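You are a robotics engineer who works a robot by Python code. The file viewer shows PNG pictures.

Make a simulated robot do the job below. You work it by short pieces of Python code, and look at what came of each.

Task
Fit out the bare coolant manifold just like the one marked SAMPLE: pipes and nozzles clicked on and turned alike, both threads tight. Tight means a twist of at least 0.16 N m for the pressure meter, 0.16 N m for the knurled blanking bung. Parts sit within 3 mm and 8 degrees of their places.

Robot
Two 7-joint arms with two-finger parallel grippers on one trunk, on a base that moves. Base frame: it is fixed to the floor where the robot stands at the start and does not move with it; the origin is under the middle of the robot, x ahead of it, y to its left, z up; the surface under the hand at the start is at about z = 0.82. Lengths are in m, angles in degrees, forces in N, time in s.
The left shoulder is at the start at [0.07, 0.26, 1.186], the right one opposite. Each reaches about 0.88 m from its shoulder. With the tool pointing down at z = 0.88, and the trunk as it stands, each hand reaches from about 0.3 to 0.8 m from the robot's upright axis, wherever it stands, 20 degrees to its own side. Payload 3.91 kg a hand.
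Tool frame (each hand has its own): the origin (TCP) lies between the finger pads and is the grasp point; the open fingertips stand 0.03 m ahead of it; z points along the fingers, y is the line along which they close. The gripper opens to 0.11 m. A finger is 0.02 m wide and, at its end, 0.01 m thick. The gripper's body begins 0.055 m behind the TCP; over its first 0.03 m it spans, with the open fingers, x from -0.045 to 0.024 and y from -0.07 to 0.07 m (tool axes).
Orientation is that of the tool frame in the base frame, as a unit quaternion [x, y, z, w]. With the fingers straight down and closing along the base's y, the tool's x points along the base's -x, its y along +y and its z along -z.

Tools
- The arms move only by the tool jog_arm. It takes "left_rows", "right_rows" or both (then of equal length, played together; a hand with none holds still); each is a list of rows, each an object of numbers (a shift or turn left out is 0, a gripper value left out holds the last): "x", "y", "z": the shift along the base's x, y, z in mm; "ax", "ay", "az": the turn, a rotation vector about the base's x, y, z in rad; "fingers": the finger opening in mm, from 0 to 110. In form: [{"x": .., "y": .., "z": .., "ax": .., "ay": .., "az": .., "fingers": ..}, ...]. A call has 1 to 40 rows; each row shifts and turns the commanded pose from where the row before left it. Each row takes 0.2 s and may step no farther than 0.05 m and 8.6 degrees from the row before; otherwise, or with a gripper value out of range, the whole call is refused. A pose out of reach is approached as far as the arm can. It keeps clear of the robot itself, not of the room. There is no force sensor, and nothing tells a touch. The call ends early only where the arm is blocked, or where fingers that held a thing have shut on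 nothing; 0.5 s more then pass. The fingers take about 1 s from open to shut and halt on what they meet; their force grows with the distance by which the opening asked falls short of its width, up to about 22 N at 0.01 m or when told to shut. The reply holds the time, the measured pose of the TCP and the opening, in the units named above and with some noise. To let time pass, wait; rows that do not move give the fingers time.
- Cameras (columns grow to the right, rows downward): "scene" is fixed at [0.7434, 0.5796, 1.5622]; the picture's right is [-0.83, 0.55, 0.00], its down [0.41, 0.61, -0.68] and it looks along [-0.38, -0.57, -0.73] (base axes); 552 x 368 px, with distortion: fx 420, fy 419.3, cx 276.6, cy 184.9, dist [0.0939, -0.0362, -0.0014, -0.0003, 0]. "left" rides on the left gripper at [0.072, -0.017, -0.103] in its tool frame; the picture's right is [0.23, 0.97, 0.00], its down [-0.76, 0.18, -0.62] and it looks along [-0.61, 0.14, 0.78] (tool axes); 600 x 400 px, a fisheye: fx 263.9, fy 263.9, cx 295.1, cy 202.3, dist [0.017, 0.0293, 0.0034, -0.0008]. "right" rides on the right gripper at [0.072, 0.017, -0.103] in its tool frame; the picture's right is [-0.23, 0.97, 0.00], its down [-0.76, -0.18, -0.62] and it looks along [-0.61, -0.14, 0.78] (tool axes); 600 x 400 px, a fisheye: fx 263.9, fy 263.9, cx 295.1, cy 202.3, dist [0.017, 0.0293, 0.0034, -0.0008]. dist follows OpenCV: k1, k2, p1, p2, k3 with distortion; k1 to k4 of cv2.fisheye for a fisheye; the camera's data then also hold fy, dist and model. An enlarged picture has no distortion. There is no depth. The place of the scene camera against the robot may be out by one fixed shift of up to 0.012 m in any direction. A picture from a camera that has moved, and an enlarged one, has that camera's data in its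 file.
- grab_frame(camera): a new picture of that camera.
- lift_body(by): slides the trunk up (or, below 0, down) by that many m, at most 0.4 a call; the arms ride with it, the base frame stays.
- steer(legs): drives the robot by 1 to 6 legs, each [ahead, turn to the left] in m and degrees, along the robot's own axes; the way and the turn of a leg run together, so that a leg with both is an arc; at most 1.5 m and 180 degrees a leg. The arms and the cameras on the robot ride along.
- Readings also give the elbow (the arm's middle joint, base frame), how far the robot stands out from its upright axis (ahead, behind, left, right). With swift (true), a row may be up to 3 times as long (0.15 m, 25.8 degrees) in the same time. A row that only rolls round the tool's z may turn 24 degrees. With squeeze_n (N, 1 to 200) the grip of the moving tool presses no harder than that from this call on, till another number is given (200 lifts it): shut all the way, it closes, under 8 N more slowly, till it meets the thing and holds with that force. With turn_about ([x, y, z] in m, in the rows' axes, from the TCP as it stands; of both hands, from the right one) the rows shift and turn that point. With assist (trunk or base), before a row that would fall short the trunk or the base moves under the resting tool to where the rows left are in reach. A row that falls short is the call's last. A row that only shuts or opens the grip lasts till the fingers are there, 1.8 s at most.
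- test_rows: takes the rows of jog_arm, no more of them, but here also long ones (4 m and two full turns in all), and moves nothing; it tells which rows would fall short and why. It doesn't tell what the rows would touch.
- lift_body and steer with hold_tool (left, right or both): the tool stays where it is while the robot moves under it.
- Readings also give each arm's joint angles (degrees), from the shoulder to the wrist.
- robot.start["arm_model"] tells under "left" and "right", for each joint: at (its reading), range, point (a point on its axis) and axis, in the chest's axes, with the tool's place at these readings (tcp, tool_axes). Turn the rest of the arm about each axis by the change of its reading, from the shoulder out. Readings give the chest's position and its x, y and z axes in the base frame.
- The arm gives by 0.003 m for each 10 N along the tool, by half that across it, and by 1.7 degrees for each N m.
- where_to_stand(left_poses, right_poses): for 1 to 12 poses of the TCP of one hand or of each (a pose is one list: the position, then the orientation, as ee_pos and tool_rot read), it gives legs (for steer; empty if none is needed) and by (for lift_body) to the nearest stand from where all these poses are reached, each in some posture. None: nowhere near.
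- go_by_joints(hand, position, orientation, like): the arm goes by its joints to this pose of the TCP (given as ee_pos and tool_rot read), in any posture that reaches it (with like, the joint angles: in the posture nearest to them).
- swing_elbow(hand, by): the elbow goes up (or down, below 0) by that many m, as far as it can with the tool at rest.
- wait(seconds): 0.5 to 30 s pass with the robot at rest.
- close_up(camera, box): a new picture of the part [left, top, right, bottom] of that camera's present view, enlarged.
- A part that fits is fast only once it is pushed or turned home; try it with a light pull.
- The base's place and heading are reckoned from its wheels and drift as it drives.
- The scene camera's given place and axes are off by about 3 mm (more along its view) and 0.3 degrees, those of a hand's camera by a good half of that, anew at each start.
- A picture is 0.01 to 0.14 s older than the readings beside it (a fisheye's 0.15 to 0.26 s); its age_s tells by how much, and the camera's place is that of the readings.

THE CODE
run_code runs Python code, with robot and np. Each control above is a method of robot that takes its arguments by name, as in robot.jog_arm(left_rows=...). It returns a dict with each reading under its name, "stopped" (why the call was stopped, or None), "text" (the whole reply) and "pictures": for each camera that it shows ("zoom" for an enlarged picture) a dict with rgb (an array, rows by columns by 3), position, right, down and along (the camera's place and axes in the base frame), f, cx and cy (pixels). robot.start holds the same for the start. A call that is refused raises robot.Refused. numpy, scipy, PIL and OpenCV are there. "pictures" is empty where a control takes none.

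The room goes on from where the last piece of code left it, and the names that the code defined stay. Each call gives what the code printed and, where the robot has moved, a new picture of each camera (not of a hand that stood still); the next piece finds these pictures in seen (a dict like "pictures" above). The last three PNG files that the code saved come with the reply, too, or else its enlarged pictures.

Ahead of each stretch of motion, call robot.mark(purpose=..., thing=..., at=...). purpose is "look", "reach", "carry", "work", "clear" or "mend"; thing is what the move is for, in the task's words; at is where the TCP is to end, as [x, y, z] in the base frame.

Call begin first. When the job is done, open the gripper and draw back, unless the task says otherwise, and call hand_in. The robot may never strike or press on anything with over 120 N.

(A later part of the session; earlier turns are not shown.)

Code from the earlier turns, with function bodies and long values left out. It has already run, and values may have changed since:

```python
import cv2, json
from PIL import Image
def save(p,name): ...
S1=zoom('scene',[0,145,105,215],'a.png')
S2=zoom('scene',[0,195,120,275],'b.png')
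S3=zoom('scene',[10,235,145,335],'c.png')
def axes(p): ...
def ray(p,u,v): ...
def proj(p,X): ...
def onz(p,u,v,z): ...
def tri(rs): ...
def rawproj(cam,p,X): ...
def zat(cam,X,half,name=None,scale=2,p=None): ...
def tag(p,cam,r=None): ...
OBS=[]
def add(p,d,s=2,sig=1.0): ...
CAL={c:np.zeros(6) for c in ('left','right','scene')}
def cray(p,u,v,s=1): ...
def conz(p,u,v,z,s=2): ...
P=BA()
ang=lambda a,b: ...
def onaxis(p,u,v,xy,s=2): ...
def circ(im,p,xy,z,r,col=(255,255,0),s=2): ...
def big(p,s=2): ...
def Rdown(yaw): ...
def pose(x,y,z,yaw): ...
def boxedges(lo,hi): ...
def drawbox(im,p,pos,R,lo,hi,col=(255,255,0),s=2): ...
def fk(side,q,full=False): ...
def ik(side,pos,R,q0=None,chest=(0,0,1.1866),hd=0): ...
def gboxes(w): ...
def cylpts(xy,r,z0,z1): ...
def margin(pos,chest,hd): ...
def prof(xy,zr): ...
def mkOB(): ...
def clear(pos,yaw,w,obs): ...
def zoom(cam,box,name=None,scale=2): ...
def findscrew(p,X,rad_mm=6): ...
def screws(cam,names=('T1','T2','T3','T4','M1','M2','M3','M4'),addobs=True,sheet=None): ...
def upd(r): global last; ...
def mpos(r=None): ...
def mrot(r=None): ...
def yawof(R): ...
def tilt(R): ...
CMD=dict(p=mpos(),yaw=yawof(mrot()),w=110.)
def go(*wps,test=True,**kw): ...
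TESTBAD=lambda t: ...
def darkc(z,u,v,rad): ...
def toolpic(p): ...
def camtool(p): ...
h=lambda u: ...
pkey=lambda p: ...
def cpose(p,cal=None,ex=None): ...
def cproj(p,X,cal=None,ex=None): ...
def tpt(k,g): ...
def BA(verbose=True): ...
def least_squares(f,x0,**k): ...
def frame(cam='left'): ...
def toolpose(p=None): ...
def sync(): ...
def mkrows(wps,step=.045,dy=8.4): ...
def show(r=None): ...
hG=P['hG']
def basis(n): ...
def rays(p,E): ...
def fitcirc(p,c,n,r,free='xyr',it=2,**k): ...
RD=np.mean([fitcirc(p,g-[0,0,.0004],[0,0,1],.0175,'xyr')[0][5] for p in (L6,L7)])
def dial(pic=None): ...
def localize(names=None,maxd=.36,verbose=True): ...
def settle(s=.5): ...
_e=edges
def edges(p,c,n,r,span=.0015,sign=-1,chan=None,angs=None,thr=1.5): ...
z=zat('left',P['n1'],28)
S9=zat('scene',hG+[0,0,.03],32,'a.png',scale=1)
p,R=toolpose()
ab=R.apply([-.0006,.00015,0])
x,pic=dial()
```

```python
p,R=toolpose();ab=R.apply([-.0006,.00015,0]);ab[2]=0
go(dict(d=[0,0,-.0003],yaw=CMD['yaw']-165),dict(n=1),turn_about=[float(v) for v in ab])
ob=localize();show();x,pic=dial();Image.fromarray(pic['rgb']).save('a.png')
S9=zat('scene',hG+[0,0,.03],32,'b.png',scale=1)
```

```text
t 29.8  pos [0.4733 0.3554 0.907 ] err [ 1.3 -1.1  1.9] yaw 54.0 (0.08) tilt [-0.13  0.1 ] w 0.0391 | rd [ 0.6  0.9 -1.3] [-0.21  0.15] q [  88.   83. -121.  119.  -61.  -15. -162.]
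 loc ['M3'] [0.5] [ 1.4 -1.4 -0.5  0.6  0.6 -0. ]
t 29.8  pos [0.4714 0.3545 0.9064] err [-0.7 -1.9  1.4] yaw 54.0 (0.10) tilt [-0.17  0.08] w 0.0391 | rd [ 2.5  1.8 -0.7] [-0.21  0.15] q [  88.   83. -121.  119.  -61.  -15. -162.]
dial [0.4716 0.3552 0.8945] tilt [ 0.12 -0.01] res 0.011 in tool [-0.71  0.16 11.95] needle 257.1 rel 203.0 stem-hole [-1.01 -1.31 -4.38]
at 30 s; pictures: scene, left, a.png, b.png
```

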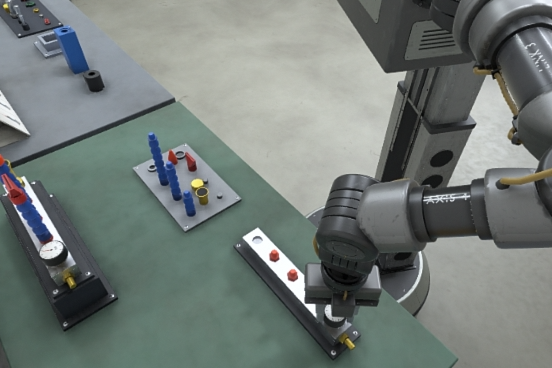

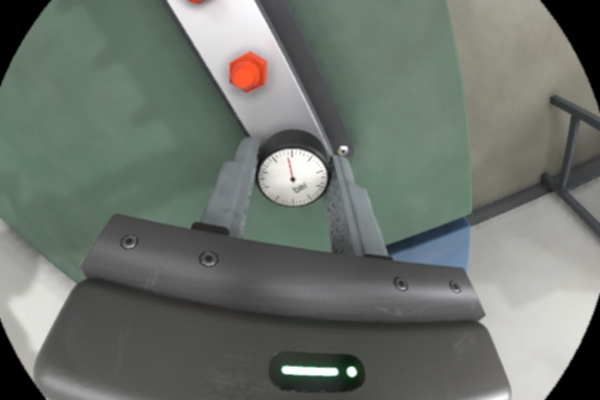

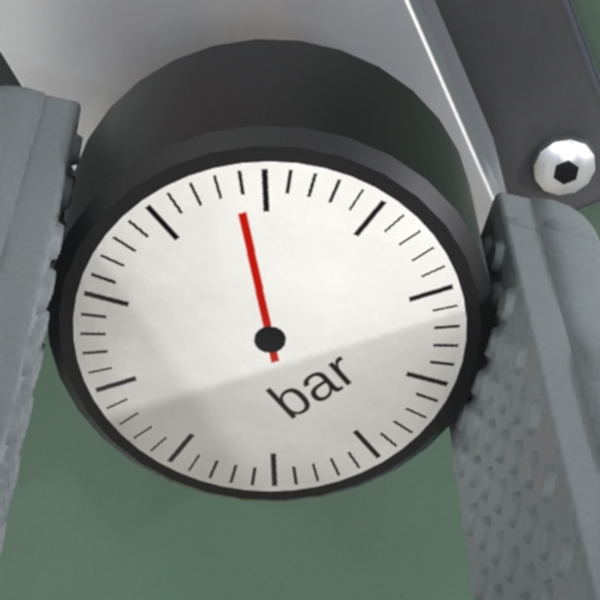

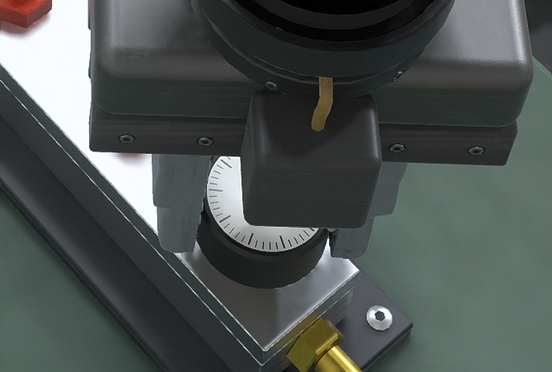

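```python
def sdial(z0,angs=np.arange(-80,130,3),name=None):
    S=zat('scene',hG+[0,0,.03],31,name,scale=1);c=np.r_[P['hG'][:2],z0]
    a=fitcirc(S,c,[0,0,1],RD,'z',angs=angs,thr=8);b=fitcirc(S,a[0][:3],[0,0,1],RD,'xy',angs=angs,thr=8)
    print('scene dial z %.4f'%a[0][2],a[1:],'xy off',((b[0][:2]-P['hG'][:2])*1000).round(2));return a[0][2]
sdial(.8945)
z=zat('left',P['n1'],28);im=big(z,1);circ(im,z,P['n1'],P['n1'][2],.00455,s=1)
z2=ob[0][0];im2=big(z2,1);cv2.drawMarker(im2,(int(ob[0][2]),int(ob[0][3])),(255,0,0),0,10)
Image.fromarray(np.hstack([im,im2])).save('a.png')
```

```text
scene dial z 0.8942 (0.043, 64) xy off [-0.05  0.05]
at 30 s; pictures: a.png
```

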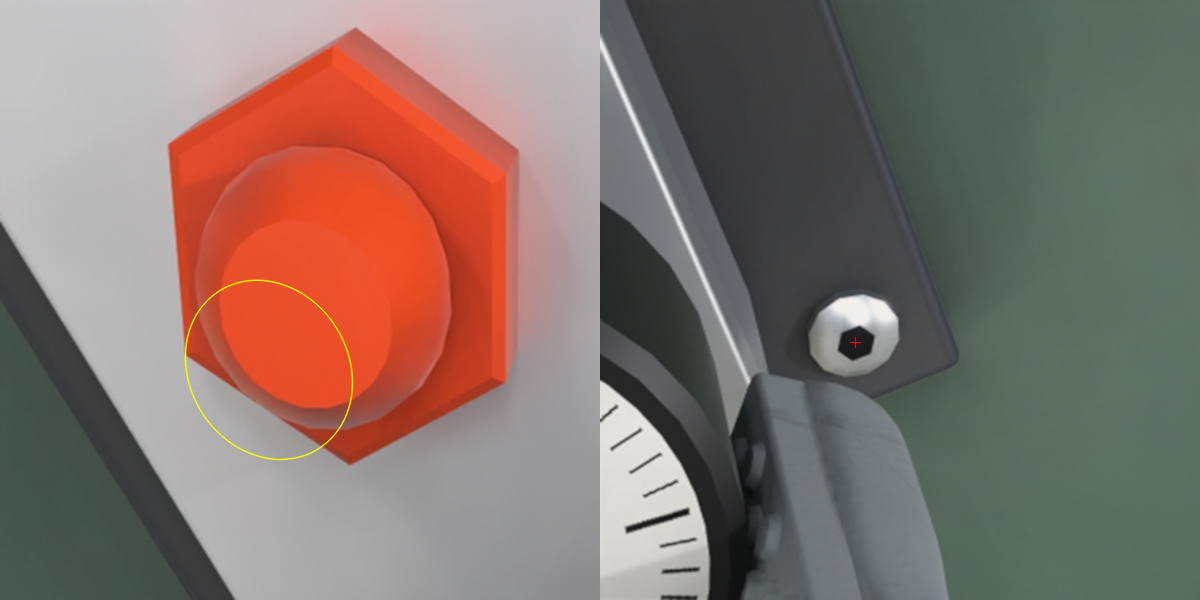

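```python
robot.mark(purpose='work',thing='pressure meter',at=[float(hG[0]),float(hG[1]),0.905])
go(dict(w=52),dict(yaw=CMD['yaw']+326,dy=23.5),dict(n=2))
localize();x,pic=dial();Image.fromarray(pic['rgb']).save('a.png');sdial(.894)
```

```text
t 33.5  pos [0.473  0.354  0.9059] err [ 1.  -2.4  0.9] yaw 380.0 (0.30) tilt [ 0.01 -0.17] w 0.0521 | rd [ 0.2  0.6 -0.8] [-0.09 -0.13] q [  84.   83. -116.  119.  -61.  -15.  164.]
 loc ['n1'] [0.2] [ 1.1 -0.4  0.3  0.1  0.3  0.1]
dial [0.472  0.3566 0.8945] tilt [ 0.01 -0.01] res 0.012 in tool [-0.33  1.82 10.94] needle 256.9 rel 236.6 stem-hole [-0.61  0.1  -4.41]
scene dial z 0.8942 (0.042, 53) xy off [-0.03  0.03]
at 34 s; pictures: scene, left, a.png
```

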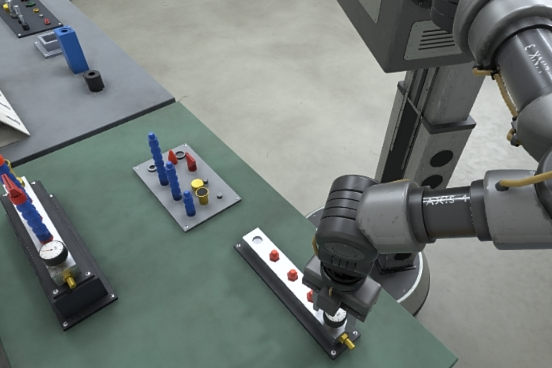

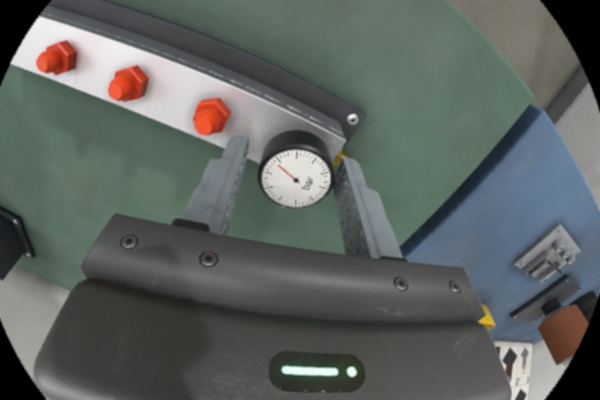

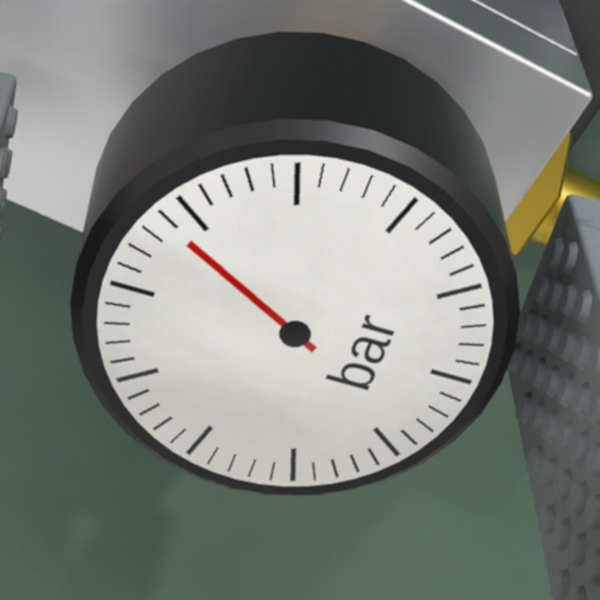

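```python
p,R=toolpose();d=R.apply([-.0003,.0015,0]);d[2]=0
y0=CMD['yaw']
go(dict(d=d,w=46),dict(w=0),dict(d=[0,0,-.0008],yaw=y0-8),dict(yaw=y0-326,dy=20),dict(n=2),squeeze_n=12)
x,pic=dial();Image.fromarray(pic['rgb']).save('a.png');sdial(.893)
```

```text
t 39.1  pos [0.4726 0.3553 0.9034] err [ 0.8 -2.7 -0.9] yaw 54.0 (0.01) tilt [-0.04 -0.27] w 0.0392 | rd [1.5 2.5 0.5] [ 0.   -0.26] q [  87.   83. -120.  118.  -60.  -15. -163.]
dial [0.4727 0.3556 0.8931] tilt [0.07 0.08] res 0.009 in tool [-0.31  0.12 10.31] needle 290.1 rel 236.1 stem-hole [ 0.1  -1.04 -5.83]
scene dial z 0.8930 (0.049, 60) xy off [-0.07  0.08]
at 39 s; pictures: scene, left, a.png
```

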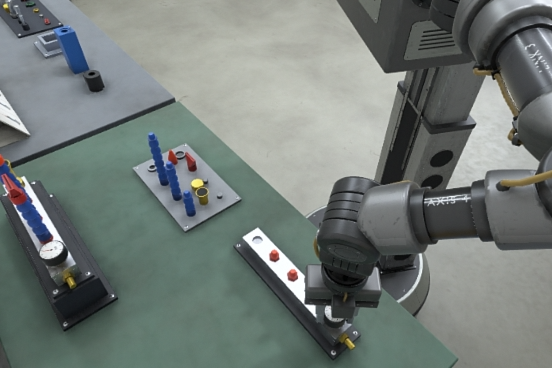

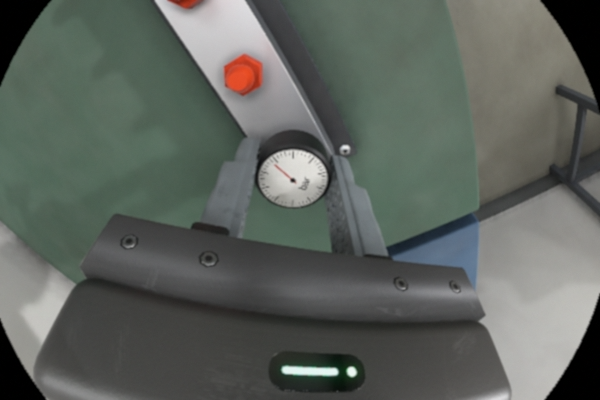

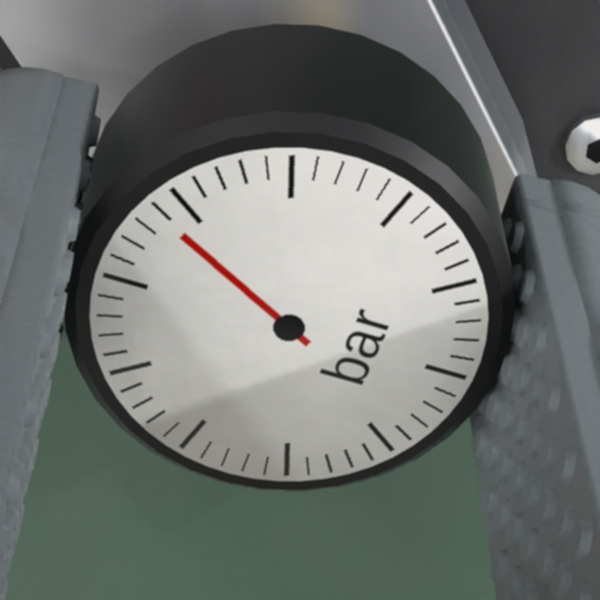

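```python
y0=CMD['yaw']+326
go(dict(w=50),dict(yaw=y0,dy=23.5),dict(w=0),dict(d=[0,0,-.001],yaw=y0-8),dict(yaw=y0-326,dy=20),dict(n=2),squeeze_n=12)
DT=np.array([0,0,.0105])
x,pic=dial();Image.fromarray(pic['rgb']).save('a.png');sdial(.892)
```

```text
t 48.1  pos [0.4728 0.3569 0.9046] err [ 1.  -1.   1.3] yaw 54.0 (-0.01) tilt [-0.03  0.15] w 0.0392 | rd [ 1.6  1.3 -0.2] [0.05 0.15] q [  88.   83. -121.  119.  -60.  -15. -162.]
dial [0.4725 0.3568 0.8926] tilt [ 0.09 -0.09] res 0.012 in tool [ 0.33  0.14 11.97] needle 323.7 rel 269.7 stem-hole [-0.16  0.28 -6.29]
scene dial z 0.8919 (0.053, 62) xy off [-0.04  0.07]
at 48 s; pictures: scene, a.png
```

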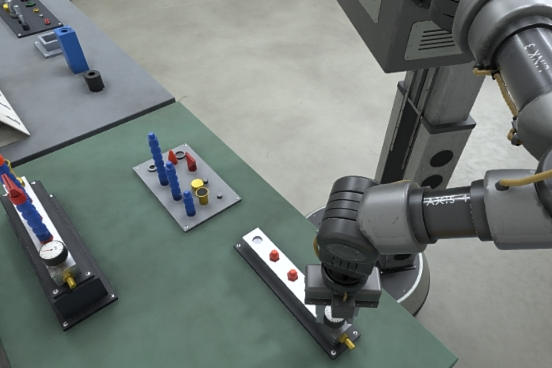

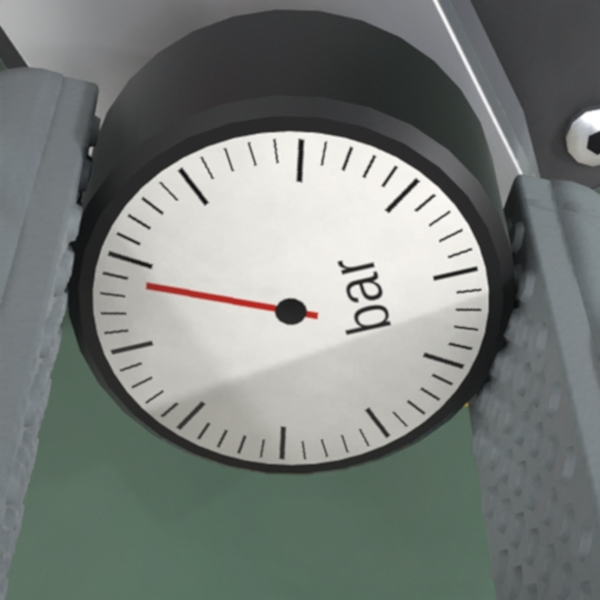

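```python
zs=P['M1'][2]+.07
a,b,c,d=conz(S3,389,412,zs),conz(S3,614,286,zs),conz(S1,347,398,zs),conz(S1,66,525,zs)
off=(a+b-P['M3']-P['M4'])/2;print('sample dial z',fitcirc(S2,np.r_[P['hG'][:2],.891]+off,[0,0,1],RD,'z')[0][2]-.07)
y0=CMD['yaw']+326
go(dict(w=50),dict(yaw=y0,dy=23.5),dict(w=0),dict(d=[0,0,-.0008],yaw=y0-8),dict(yaw=y0-200,dy=16),dict(n=2),squeeze_n=12)
x,pic=dial();Image.fromarray(pic['rgb']).save('a.png');sdial(.8912);print('expected needle',(323.7-200)%360)
```

```text
sample dial z 0.8915487491683847
t 55.7  pos [0.4743 0.356  0.9038] err [ 2.5 -1.9  1.4] yaw 180.0 (0.42) tilt [0.02 0.11] w 0.0389 | rd [0.2 1.8 0.5] [-0.    0.11] q [  87.   83. -120.  119.  -60.  -16.  -36.]
dial [0.4725 0.3559 0.8917] tilt [-0.06  0.01] res 0.012 in tool [-1.8   0.13 12.11] needle 187.6 rel 7.1 stem-hole [-0.06 -0.64 -7.15]
scene dial z 0.8914 (0.058, 52) xy off [-0.03  0.09]
expected needle 123.69999999999999
at 56 s; pictures: scene, left, a.png
```

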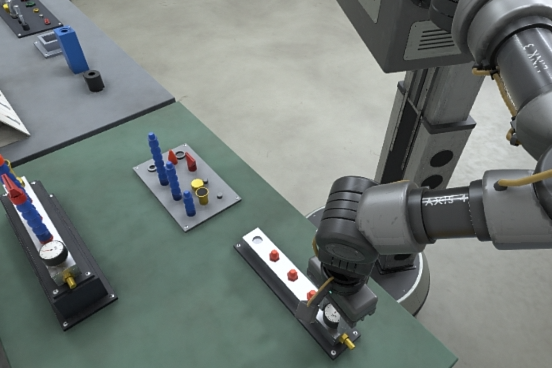

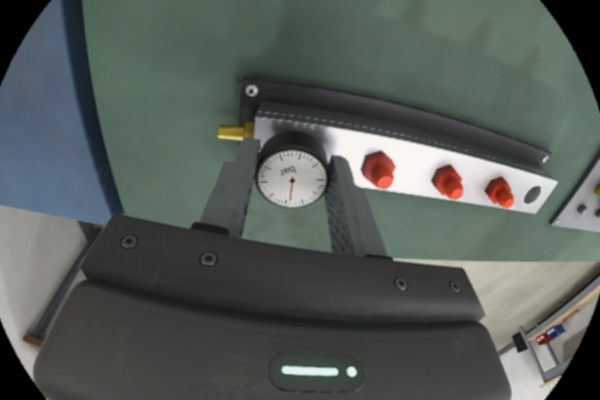

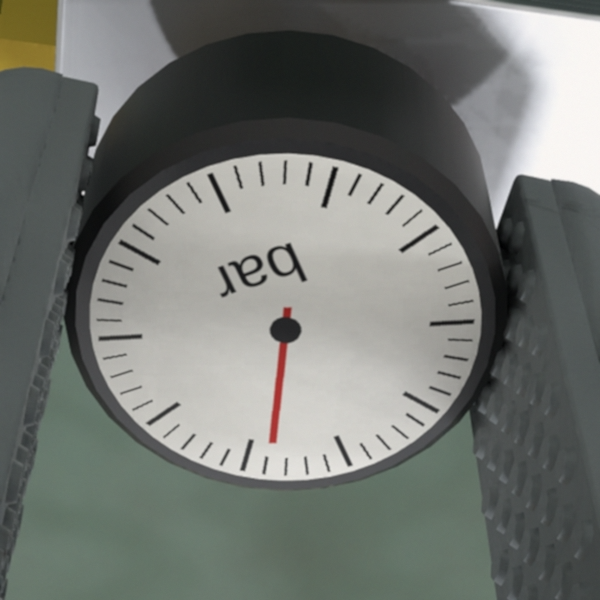

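```python
r=robot.jog_arm(left_rows=[dict(fingers=0)],squeeze_n=19);upd(r);show()
go(dict(yaw=CMD['yaw']-12,dy=3),dict(n=1))
x,pic=dial();Image.fromarray(pic['rgb']).save('a.png');print(yawof(mrot()))
```

```text
t 56.2  pos [0.4743 0.3561 0.9039] err [ 2.4 -1.9  1.5] yaw 180.0 (0.29) tilt [0.09 0.06] w 0.0386 | rd [0.2 1.7 0.4] [0.11 0.  ] q [  87.   83. -120.  118.  -60.  -15.  -36.]
t 57.4  pos [0.4737 0.3568 0.9048] err [ 1.9 -1.2  2.3] yaw 168.0 (0.91) tilt [ 0.19 -0.21] w 0.0391 | rd [-0.6 -0.5 -0.9] [ 0.21 -0.25] q [  87.   83. -120.  119.  -60.  -16.  -48.]
dial [0.4724 0.3569 0.8927] tilt [0.01 0.07] res 0.008 in tool [-1.36  0.11 12.1 ] needle 186.7 rel 17.8 stem-hole [-0.2   0.27 -6.22]
168.8644018731762
at 57 s; pictures: scene, left, a.png
```

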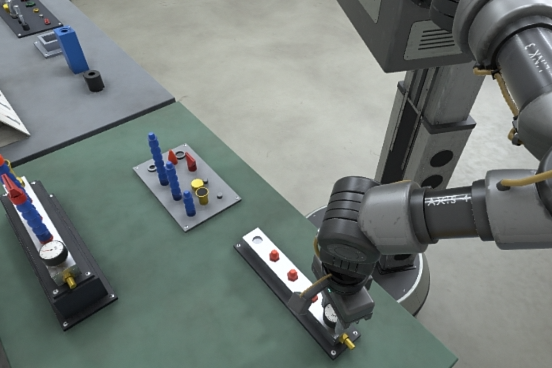

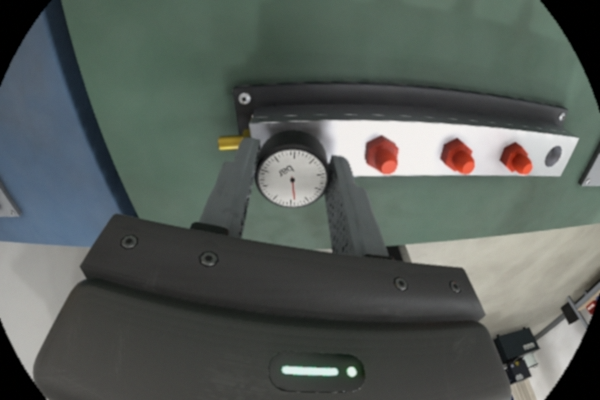

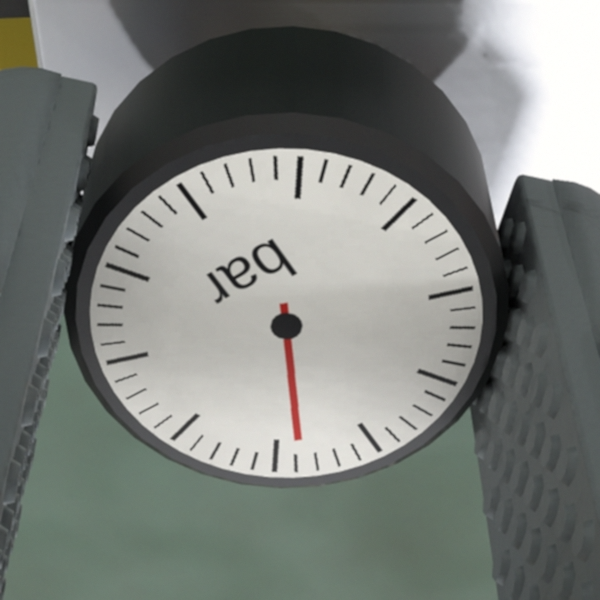

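```python
CMD['p']=np.array([.4730,.3568,.9035])
robot.mark(purpose='clear',thing='pressure meter',at=[.473,.357,.95])
go(dict(w=52),dict(d=[0,0,.045],step=.025),squeeze_n=200)
ob=localize();OBS+=ob
m=P['pM']
robot.mark(purpose='reach',thing='middle-length pipe',at=[float(m[0]),float(m[1]),0.888])
go(dict(p=[.485,.31,.985],yaw=160,step=.035),dict(p=[m[0]-.004,m[1]+.02,1.005],yaw=128,w=38),dict(p=[m[0],m[1],.985],yaw=125,step=.016),dict(n=2))
ob=localize();show()
L10=zat('left',m-[0,0,.04],100,'a.png')
```

```text
t 58.7  pos [0.4747 0.3575 0.9506] err [1.7 0.7 2.1] yaw 168.0 (-0.09) tilt [ 0.15 -0.17] w 0.0523 | rd [-0.1 -0.2 -1.4] [-0.01 -0.11] q [  92.   87. -114.  123.  -71.  -12.  -45.]
 loc ['M2', 'M4', 'n1', 'n2'] [0.6 2.  1.2 1. ] [-0.3  0.4  1.6  0.3 -0.6  1.4]
t 62.9  pos [ 0.5715 -0.0876  0.9828] err [-0.5 -0.7 -2.2] yaw 125.0 (-0.11) tilt [ 0.08 -0.11] w 0.0379 | rd [-0.6  0.  -0.3] [ 0.15 -0.21] q [  96.   14. -113.   85.  -68.    7.  -52.]
 loc ['T1', 'T2', 'T3'] [0.5 0.6 0.3] [-0.7 -1.  -1.1  0.9 -0.3  0. ]
t 62.9  pos [ 0.5732 -0.0881  0.983 ] err [ 1.2 -1.2 -2. ] yaw 125.0 (-0.13) tilt [ 0.13 -0.13] w 0.0379 | rd [-2.3  0.5 -0.5] [ 0.15 -0.21] q [  96.   14. -113.   85.  -68.    7.  -52.]
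at 63 s; pictures: scene, left, a.png
```

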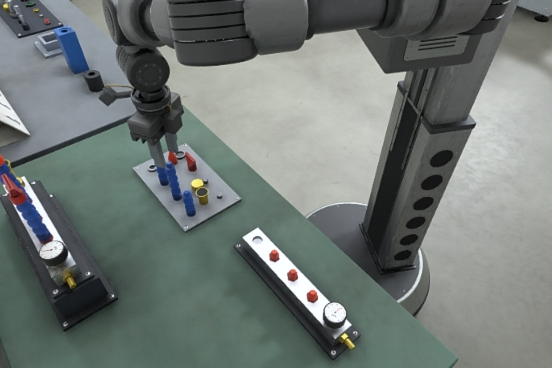

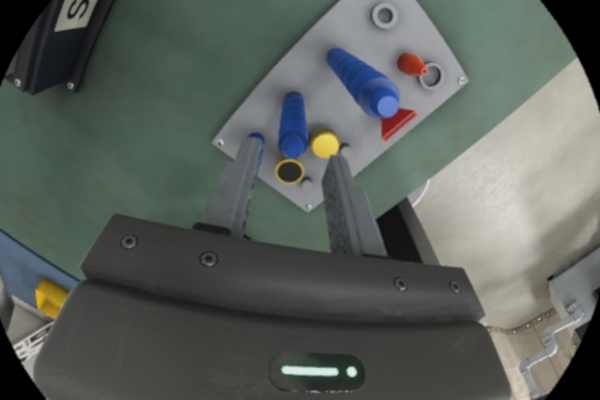

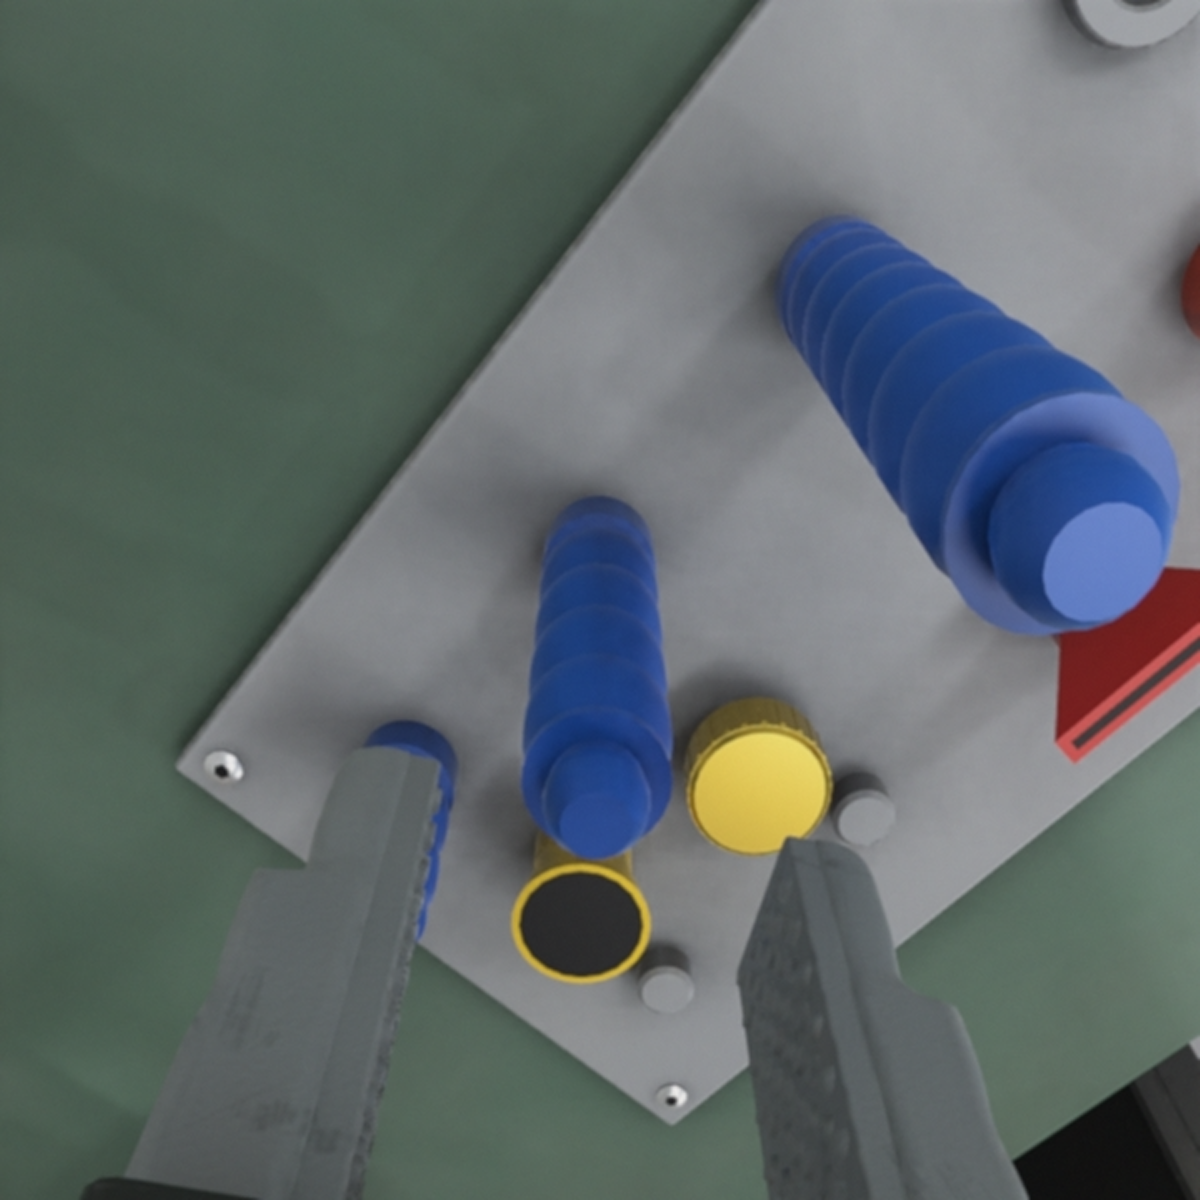

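```python
OBS+=ob
add(L10,dict(pM=(594,822),pL=(1103,562),bung=(759,792),flare=(581,923),peg1=(865,818),peg2=(667,990)))
BA(False);print(CAL['left']);m=P['pM'];print(m)
tv=sync();print(CMD,np.degrees(tv))
go(dict(p=[m[0],m[1],.955],step=.03),dict(p=[m[0],m[1],.895],step=.022),dict(p=[m[0],m[1],.889]),dict(n=1))
ob=localize();show()
L11=zat('left',m-[0,0,.07],90)
im=big(L11);circ(im,L11,m,.8262,.0105);Image.fromarray(im).save('a.png')
```

```text
rms 0.56 2.9
[ 0.0007 -0.0011  0.0003  0.0002  0.0029  0.0001]
[ 0.572  -0.0868  0.9392]
{'p': array([ 0.5727, -0.088 ,  0.9831]), 'yaw': np.float64(124.87949606282854), 'w': 38} [0.1231 0.1468 0.    ]
t 64.4  pos [ 0.5709 -0.0856  0.8888] err [-1.2  1.3 -0.2] yaw 124.9 (0.03) tilt [ 0.17 -0.09] w 0.0379 | rd [0.5 0.9 0.1] [ 0.15 -0.21] q [  86.   12. -117.   77.  -62.    2.  -56.]
 loc ['T1', 'T3'] [0.4 0.5] [-0.5 -0.6 -0.4  0.4 -0.3  0.6]
t 64.4  pos [ 0.5718 -0.0857  0.8886] err [-0.3  1.1 -0.4] yaw 124.9 (-0.01) tilt [ 0.18 -0.11] w 0.0379 | rd [-0.4  1.   0.3] [ 0.15 -0.21] q [  86.   12. -117.   77.  -62.    2.  -56.]
at 64 s; pictures: scene, left, a.png
```

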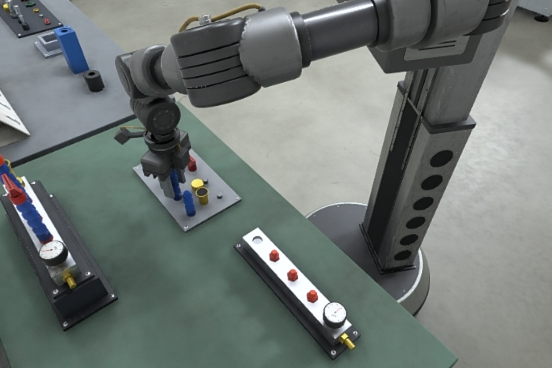

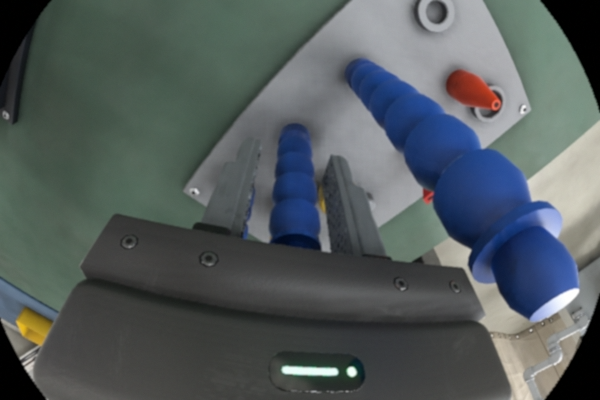

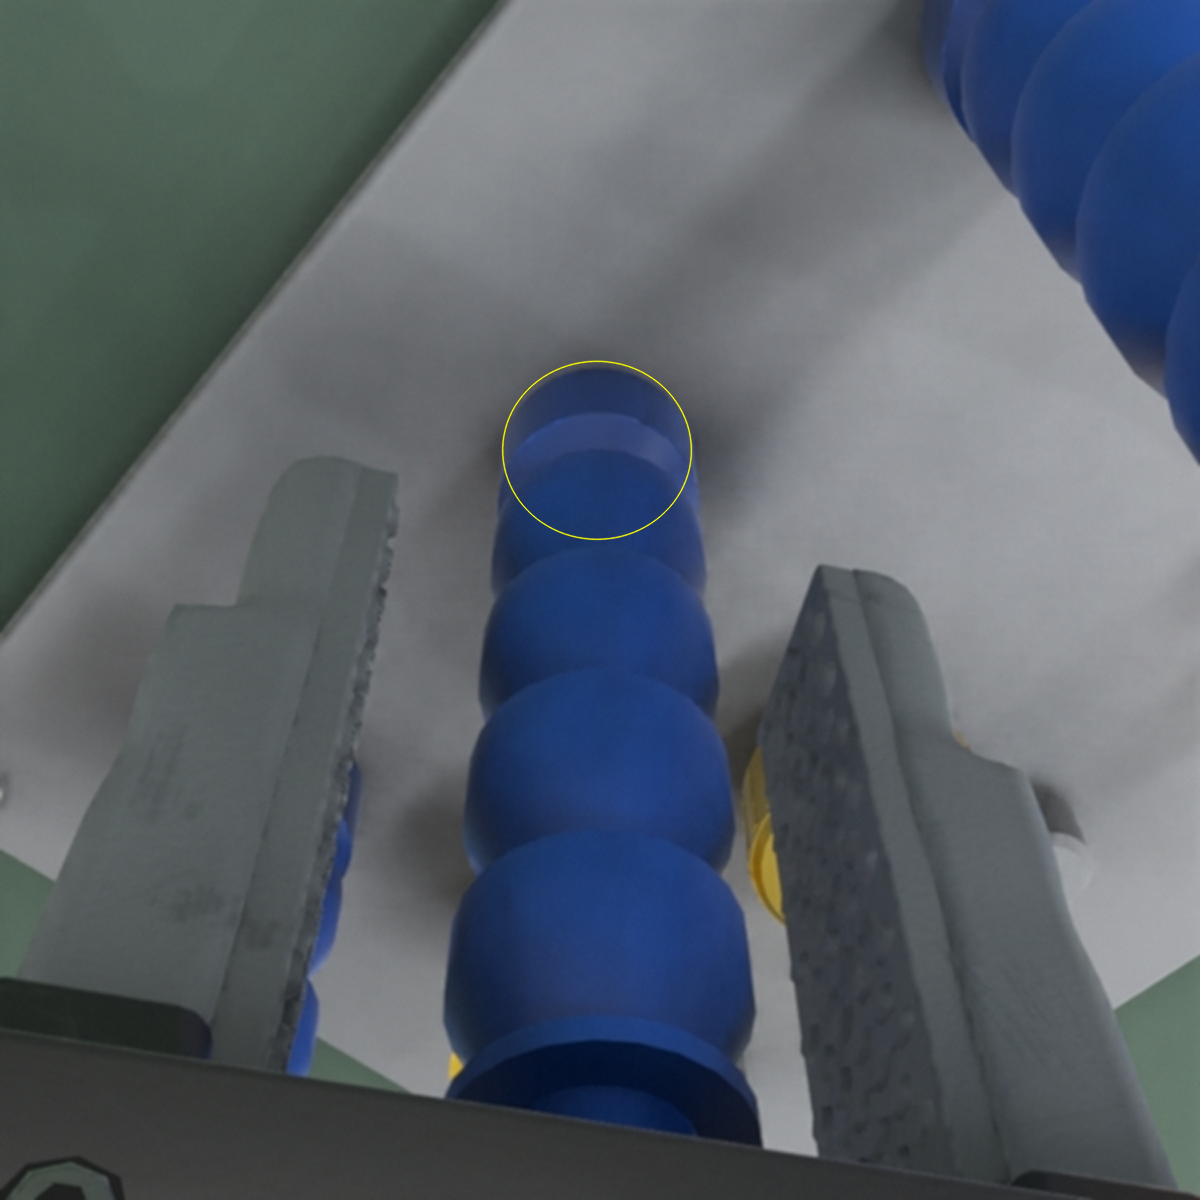

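```python
BL=[-.6,-.4,1.]
def camaz(p,X):
    o,_=cpose(p);return np.degrees(np.arctan2(o[1]-X[1],o[0]-X[0]))
zT=.8262
RB=fitcirc(L11,np.r_[m[:2],zT],[0,0,1],.0103,'xyr',chan=BL,angs=camaz(L11,m)+np.arange(-75,76,3));print(RB)
go(dict(d=[.0002,-.0007,0],w=28),dict(w=0))
print('grasp z',toolpose()[0])
n1=P['n1']
robot.mark(purpose='carry',thing='middle-length pipe',at=[float(n1[0]),float(n1[1]),0.95])
go(dict(d=[0,0,.02],step=.01),dict(d=[0,0,.06],step=.03),dict(p=[m[0]-.01,m[1]+.02,.992],yaw=122),dict(p=[n1[0]+.005,n1[1]-.02,.978],yaw=97),dict(p=[n1[0],n1[1],.962],yaw=95.2),dict(p=[n1[0],n1[1],.949],step=.007),dict(n=2))
ob=localize();show()
L12=zat('left',n1+[0,0,.02],70,'a.png');S12=zat('scene',n1+[0,0,.02],31,'b.png')
```

```text
(array([ 0.5713, -0.0864,  0.8262,  0.    ,  0.    ,  0.0106]), 0.027, 51)
t 65.6  pos [ 0.5712 -0.0855  0.8902] err [-1.   2.1  1.2] yaw 124.9 (-0.00) tilt [ 0.09 -0.1 ] w 0.0187 | rd [ 0.8 -0.2 -0.5] [ 0.15 -0.21] q [  86.   12. -117.   77.  -62.    2.  -56.]
grasp z [ 0.5712 -0.0855  0.8902]
t 69.5  pos [0.4759 0.3009 0.9481] err [-1.9 -0.6 -0.9] yaw 95.2 (0.47) tilt [-0.06 -0.05] w 0.0187 | rd [ 0.7  1.5 -0.5] [-0.08 -0.08] q [  98.   76. -124.  126.  -68.  -13. -106.]
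 loc ['n2'] [0.2] [-0.6  0.5  0.3 -0.2 -0.2 -0.1]
t 69.5  pos [0.4764 0.3017 0.9481] err [-1.5  0.2 -0.9] yaw 95.2 (0.46) tilt [-0.06 -0.04] w 0.0187 | rd [ 0.2  0.7 -0.5] [-0.08 -0.08] q [  98.   76. -124.  126.  -68.  -13. -106.]
at 69 s; pictures: scene, left, a.png, b.png
```

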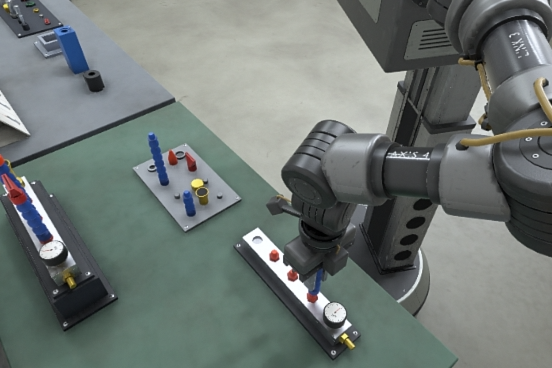

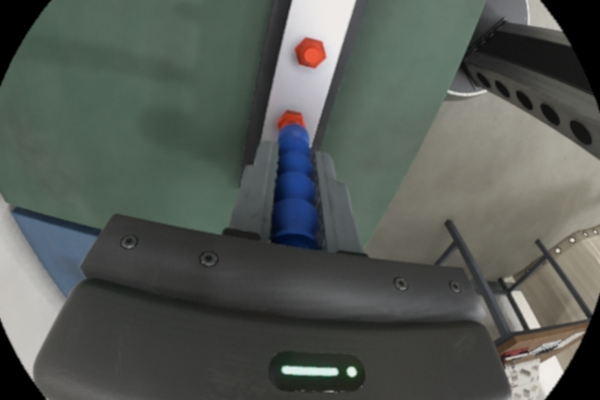

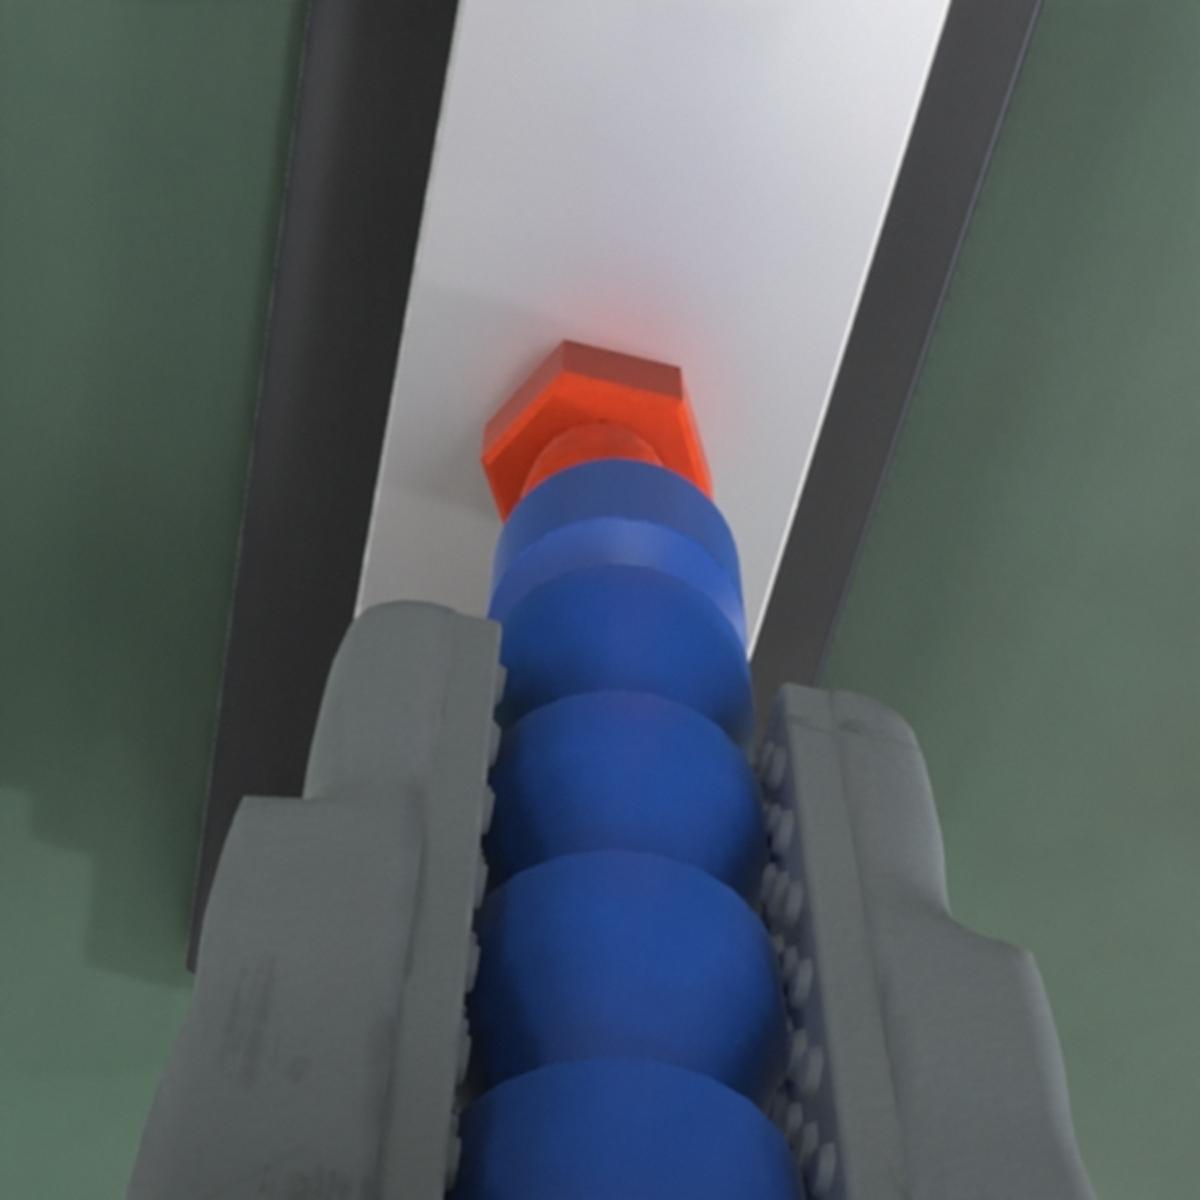

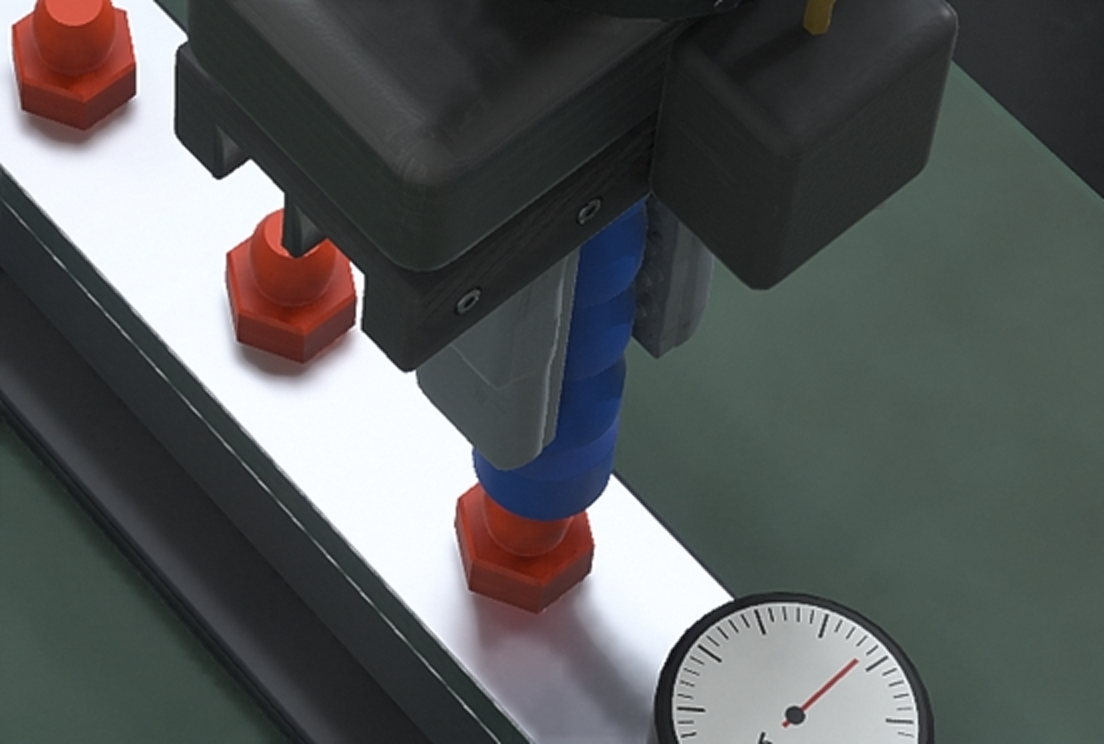

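```python
def rim(pics,c,r=.0104,chan=BL,half=75,ref=None,free='xy'):
    rs=[]
    for p in pics:
        x,e,n=fitcirc(p,np.array(c,float),[0,0,1],r,'xy',chan=chan,span=.003,angs=camaz(p,c)+np.arange(-half,half+1,3),it=3)
        x2,e2,n2=fitcirc(p,x[:3],[0,0,1],r,'xyr',chan=chan,span=.001,angs=camaz(p,c)+np.arange(-half,half+1,3))
        print('  ',p['cam'],x[:3],e,n,'free r %.4f'%x2[5])
        o,_=cpose(p);d=x[:3]-o;rs.append((o,d/np.linalg.norm(d)))
    X,e=tri(rs) if len(rs)>1 else (x[:3],0)
    p,R=toolpose();print('rim',X,e,'in tool',(R.inv().apply(X-p)*1000).round(1),'' if ref is None else ('to ref',((X-ref)*1000).round(2)))
    return X
X=rim([L12,S12],toolpose()[0]-[0,0,.0635],ref=n1)
```

```text
left [0.476  0.3022 0.8846] 0.036 51 free r 0.0106
   scene [0.4757 0.301  0.8846] 0.052 51 free r 0.0106
rim [0.4762 0.3016 0.886 ] [0.03, 0.03] in tool [ 0.1  0.1 62.1] ('to ref', array([-1.64,  0.03,  4.94]))
at 69 s; pictures: none, as the robot has not moved
```

```python
sync()
robot.mark(purpose='work',thing='middle-length pipe',at=[float(n1[0]),float(n1[1]),0.93])
go(dict(d=[.0014,0,-.002]),dict(d=[0,0,-.016],step=.004),dict(n=2))
ob=localize();show()
L12=zat('left',n1,70,'a.png',scale=1);S12=zat('scene',n1+[0,0,.02],31,'b.png')
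X=rim([L12,S12],toolpose()[0]-[0,0,.062],r=.0106,ref=n1)
```

```text
t 70.9  pos [0.4781 0.3011 0.9313] err [ 0.4 -0.6  1.2] yaw 95.7 (-0.17) tilt [ 0.08 -0.18] w 0.0187 | rd [-0.3  2.6 -0.2] [ 0.09 -0.24] q [  94.   76. -122.  124.  -65.  -15. -108.]
 loc ['n2'] [0.1] [-0.1  0.4  0.3 -0.2 -0.  -0. ]
t 70.9  pos [0.478  0.3017 0.9314] err [ 0.3 -0.   1.3] yaw 95.7 (-0.17) tilt [ 0.08 -0.17] w 0.0187 | rd [-0.2  2.  -0.3] [ 0.09 -0.24] q [  94.   76. -122.  124.  -65.  -15. -108.]
   left [0.4779 0.3017 0.8694] 0.019 51 free r 0.0105
   scene [0.4777 0.3014 0.8694] 0.048 51 free r 0.0104
rim [0.4779 0.3015 0.8698] [0.08, 0.08] in tool [-0.1  0.2 61.6] ('to ref', array([  0.04,   0.02, -11.27]))
at 71 s; pictures: scene, left, a.png, b.png
```

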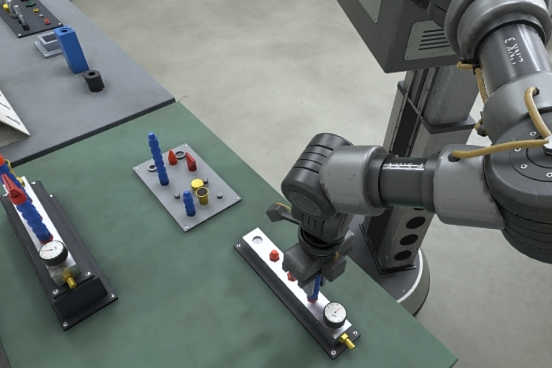

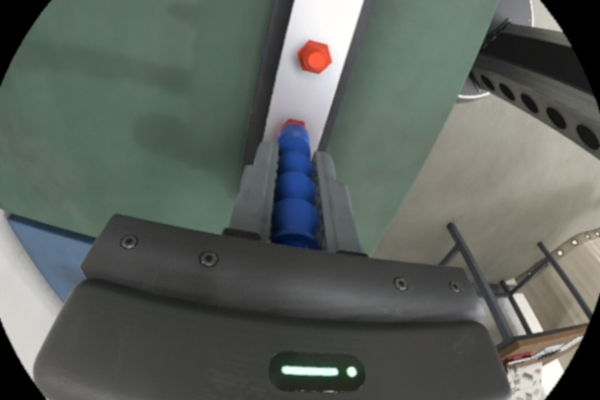

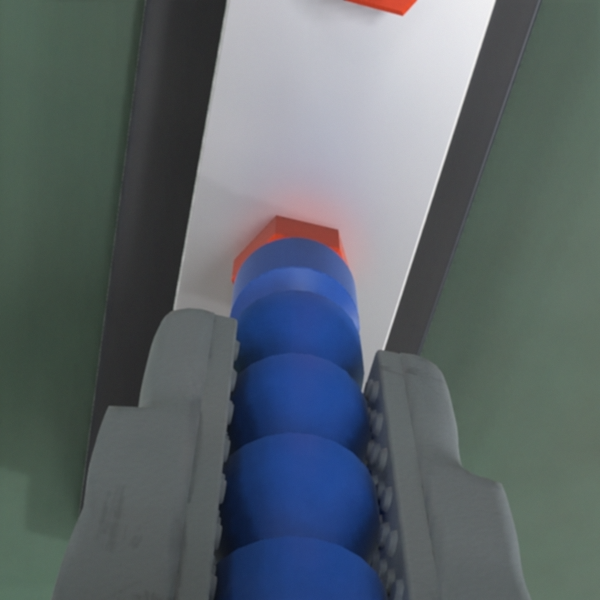

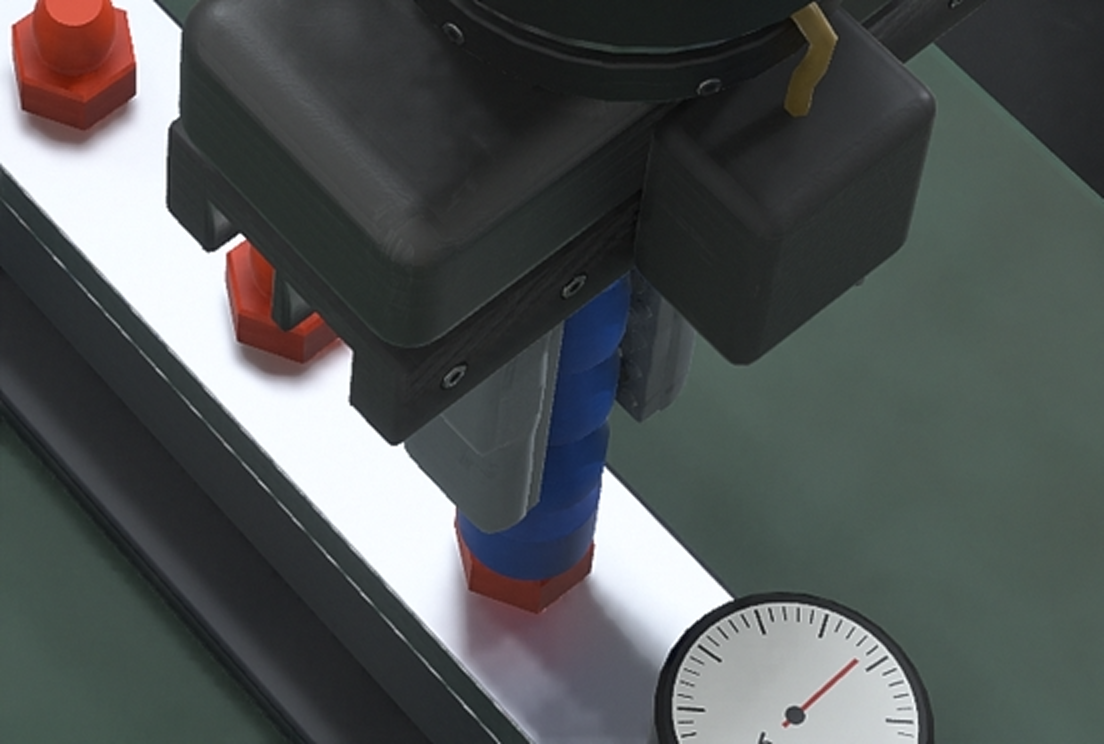

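```python
c=np.r_[P['n1'][:2],.868]+off
print('sample rim z',fitcirc(S2,c,[0,0,1],.0105,'z',chan=BL,angs=camaz(S2,c)+np.arange(-70,71,3))[0][2]-.07)
go(dict(d=[0,0,-.007],step=.0025),dict(n=2))
ob=localize();show()
L12=zat('left',n1,70,'a.png',scale=1);S12=zat('scene',n1+[0,0,.02],31,'b.png')
X=rim([L12,S12],np.r_[n1[:2],.868],r=.0105,ref=n1)
```

```text
sample rim z 0.8694703165641557
t 72.0  pos [0.4781 0.3011 0.9314] err [ 0.3 -0.6  8.3] yaw 95.7 (-0.21) tilt [ 0.15 -0.11] w 0.0187 | rd [-0.3  2.6 -0.3] [ 0.17 -0.15] q [  93.   76. -122.  124.  -65.  -15. -108.]
 loc ['n2'] [0.1] [-0.1  0.4  0.3 -0.2 -0.   0. ]
t 72.0  pos [0.478  0.3016 0.9315] err [ 0.2 -0.1  8.4] yaw 95.7 (-0.21) tilt [ 0.14 -0.1 ] w 0.0187 | rd [-0.2  2.1 -0.4] [ 0.17 -0.15] q [  93.   76. -122.  124.  -65.  -15. -108.]
   left [0.4778 0.302  0.868 ] 0.023 51 free r 0.0106
   scene [0.4773 0.3009 0.868 ] 0.033 51 free r 0.0104
rim [0.4779 0.3015 0.8694] [0.11, 0.11] in tool [-0.   0.2 62.1] ('to ref', array([  0.04,  -0.04, -11.63]))
at 72 s; pictures: scene, a.png, b.png
```

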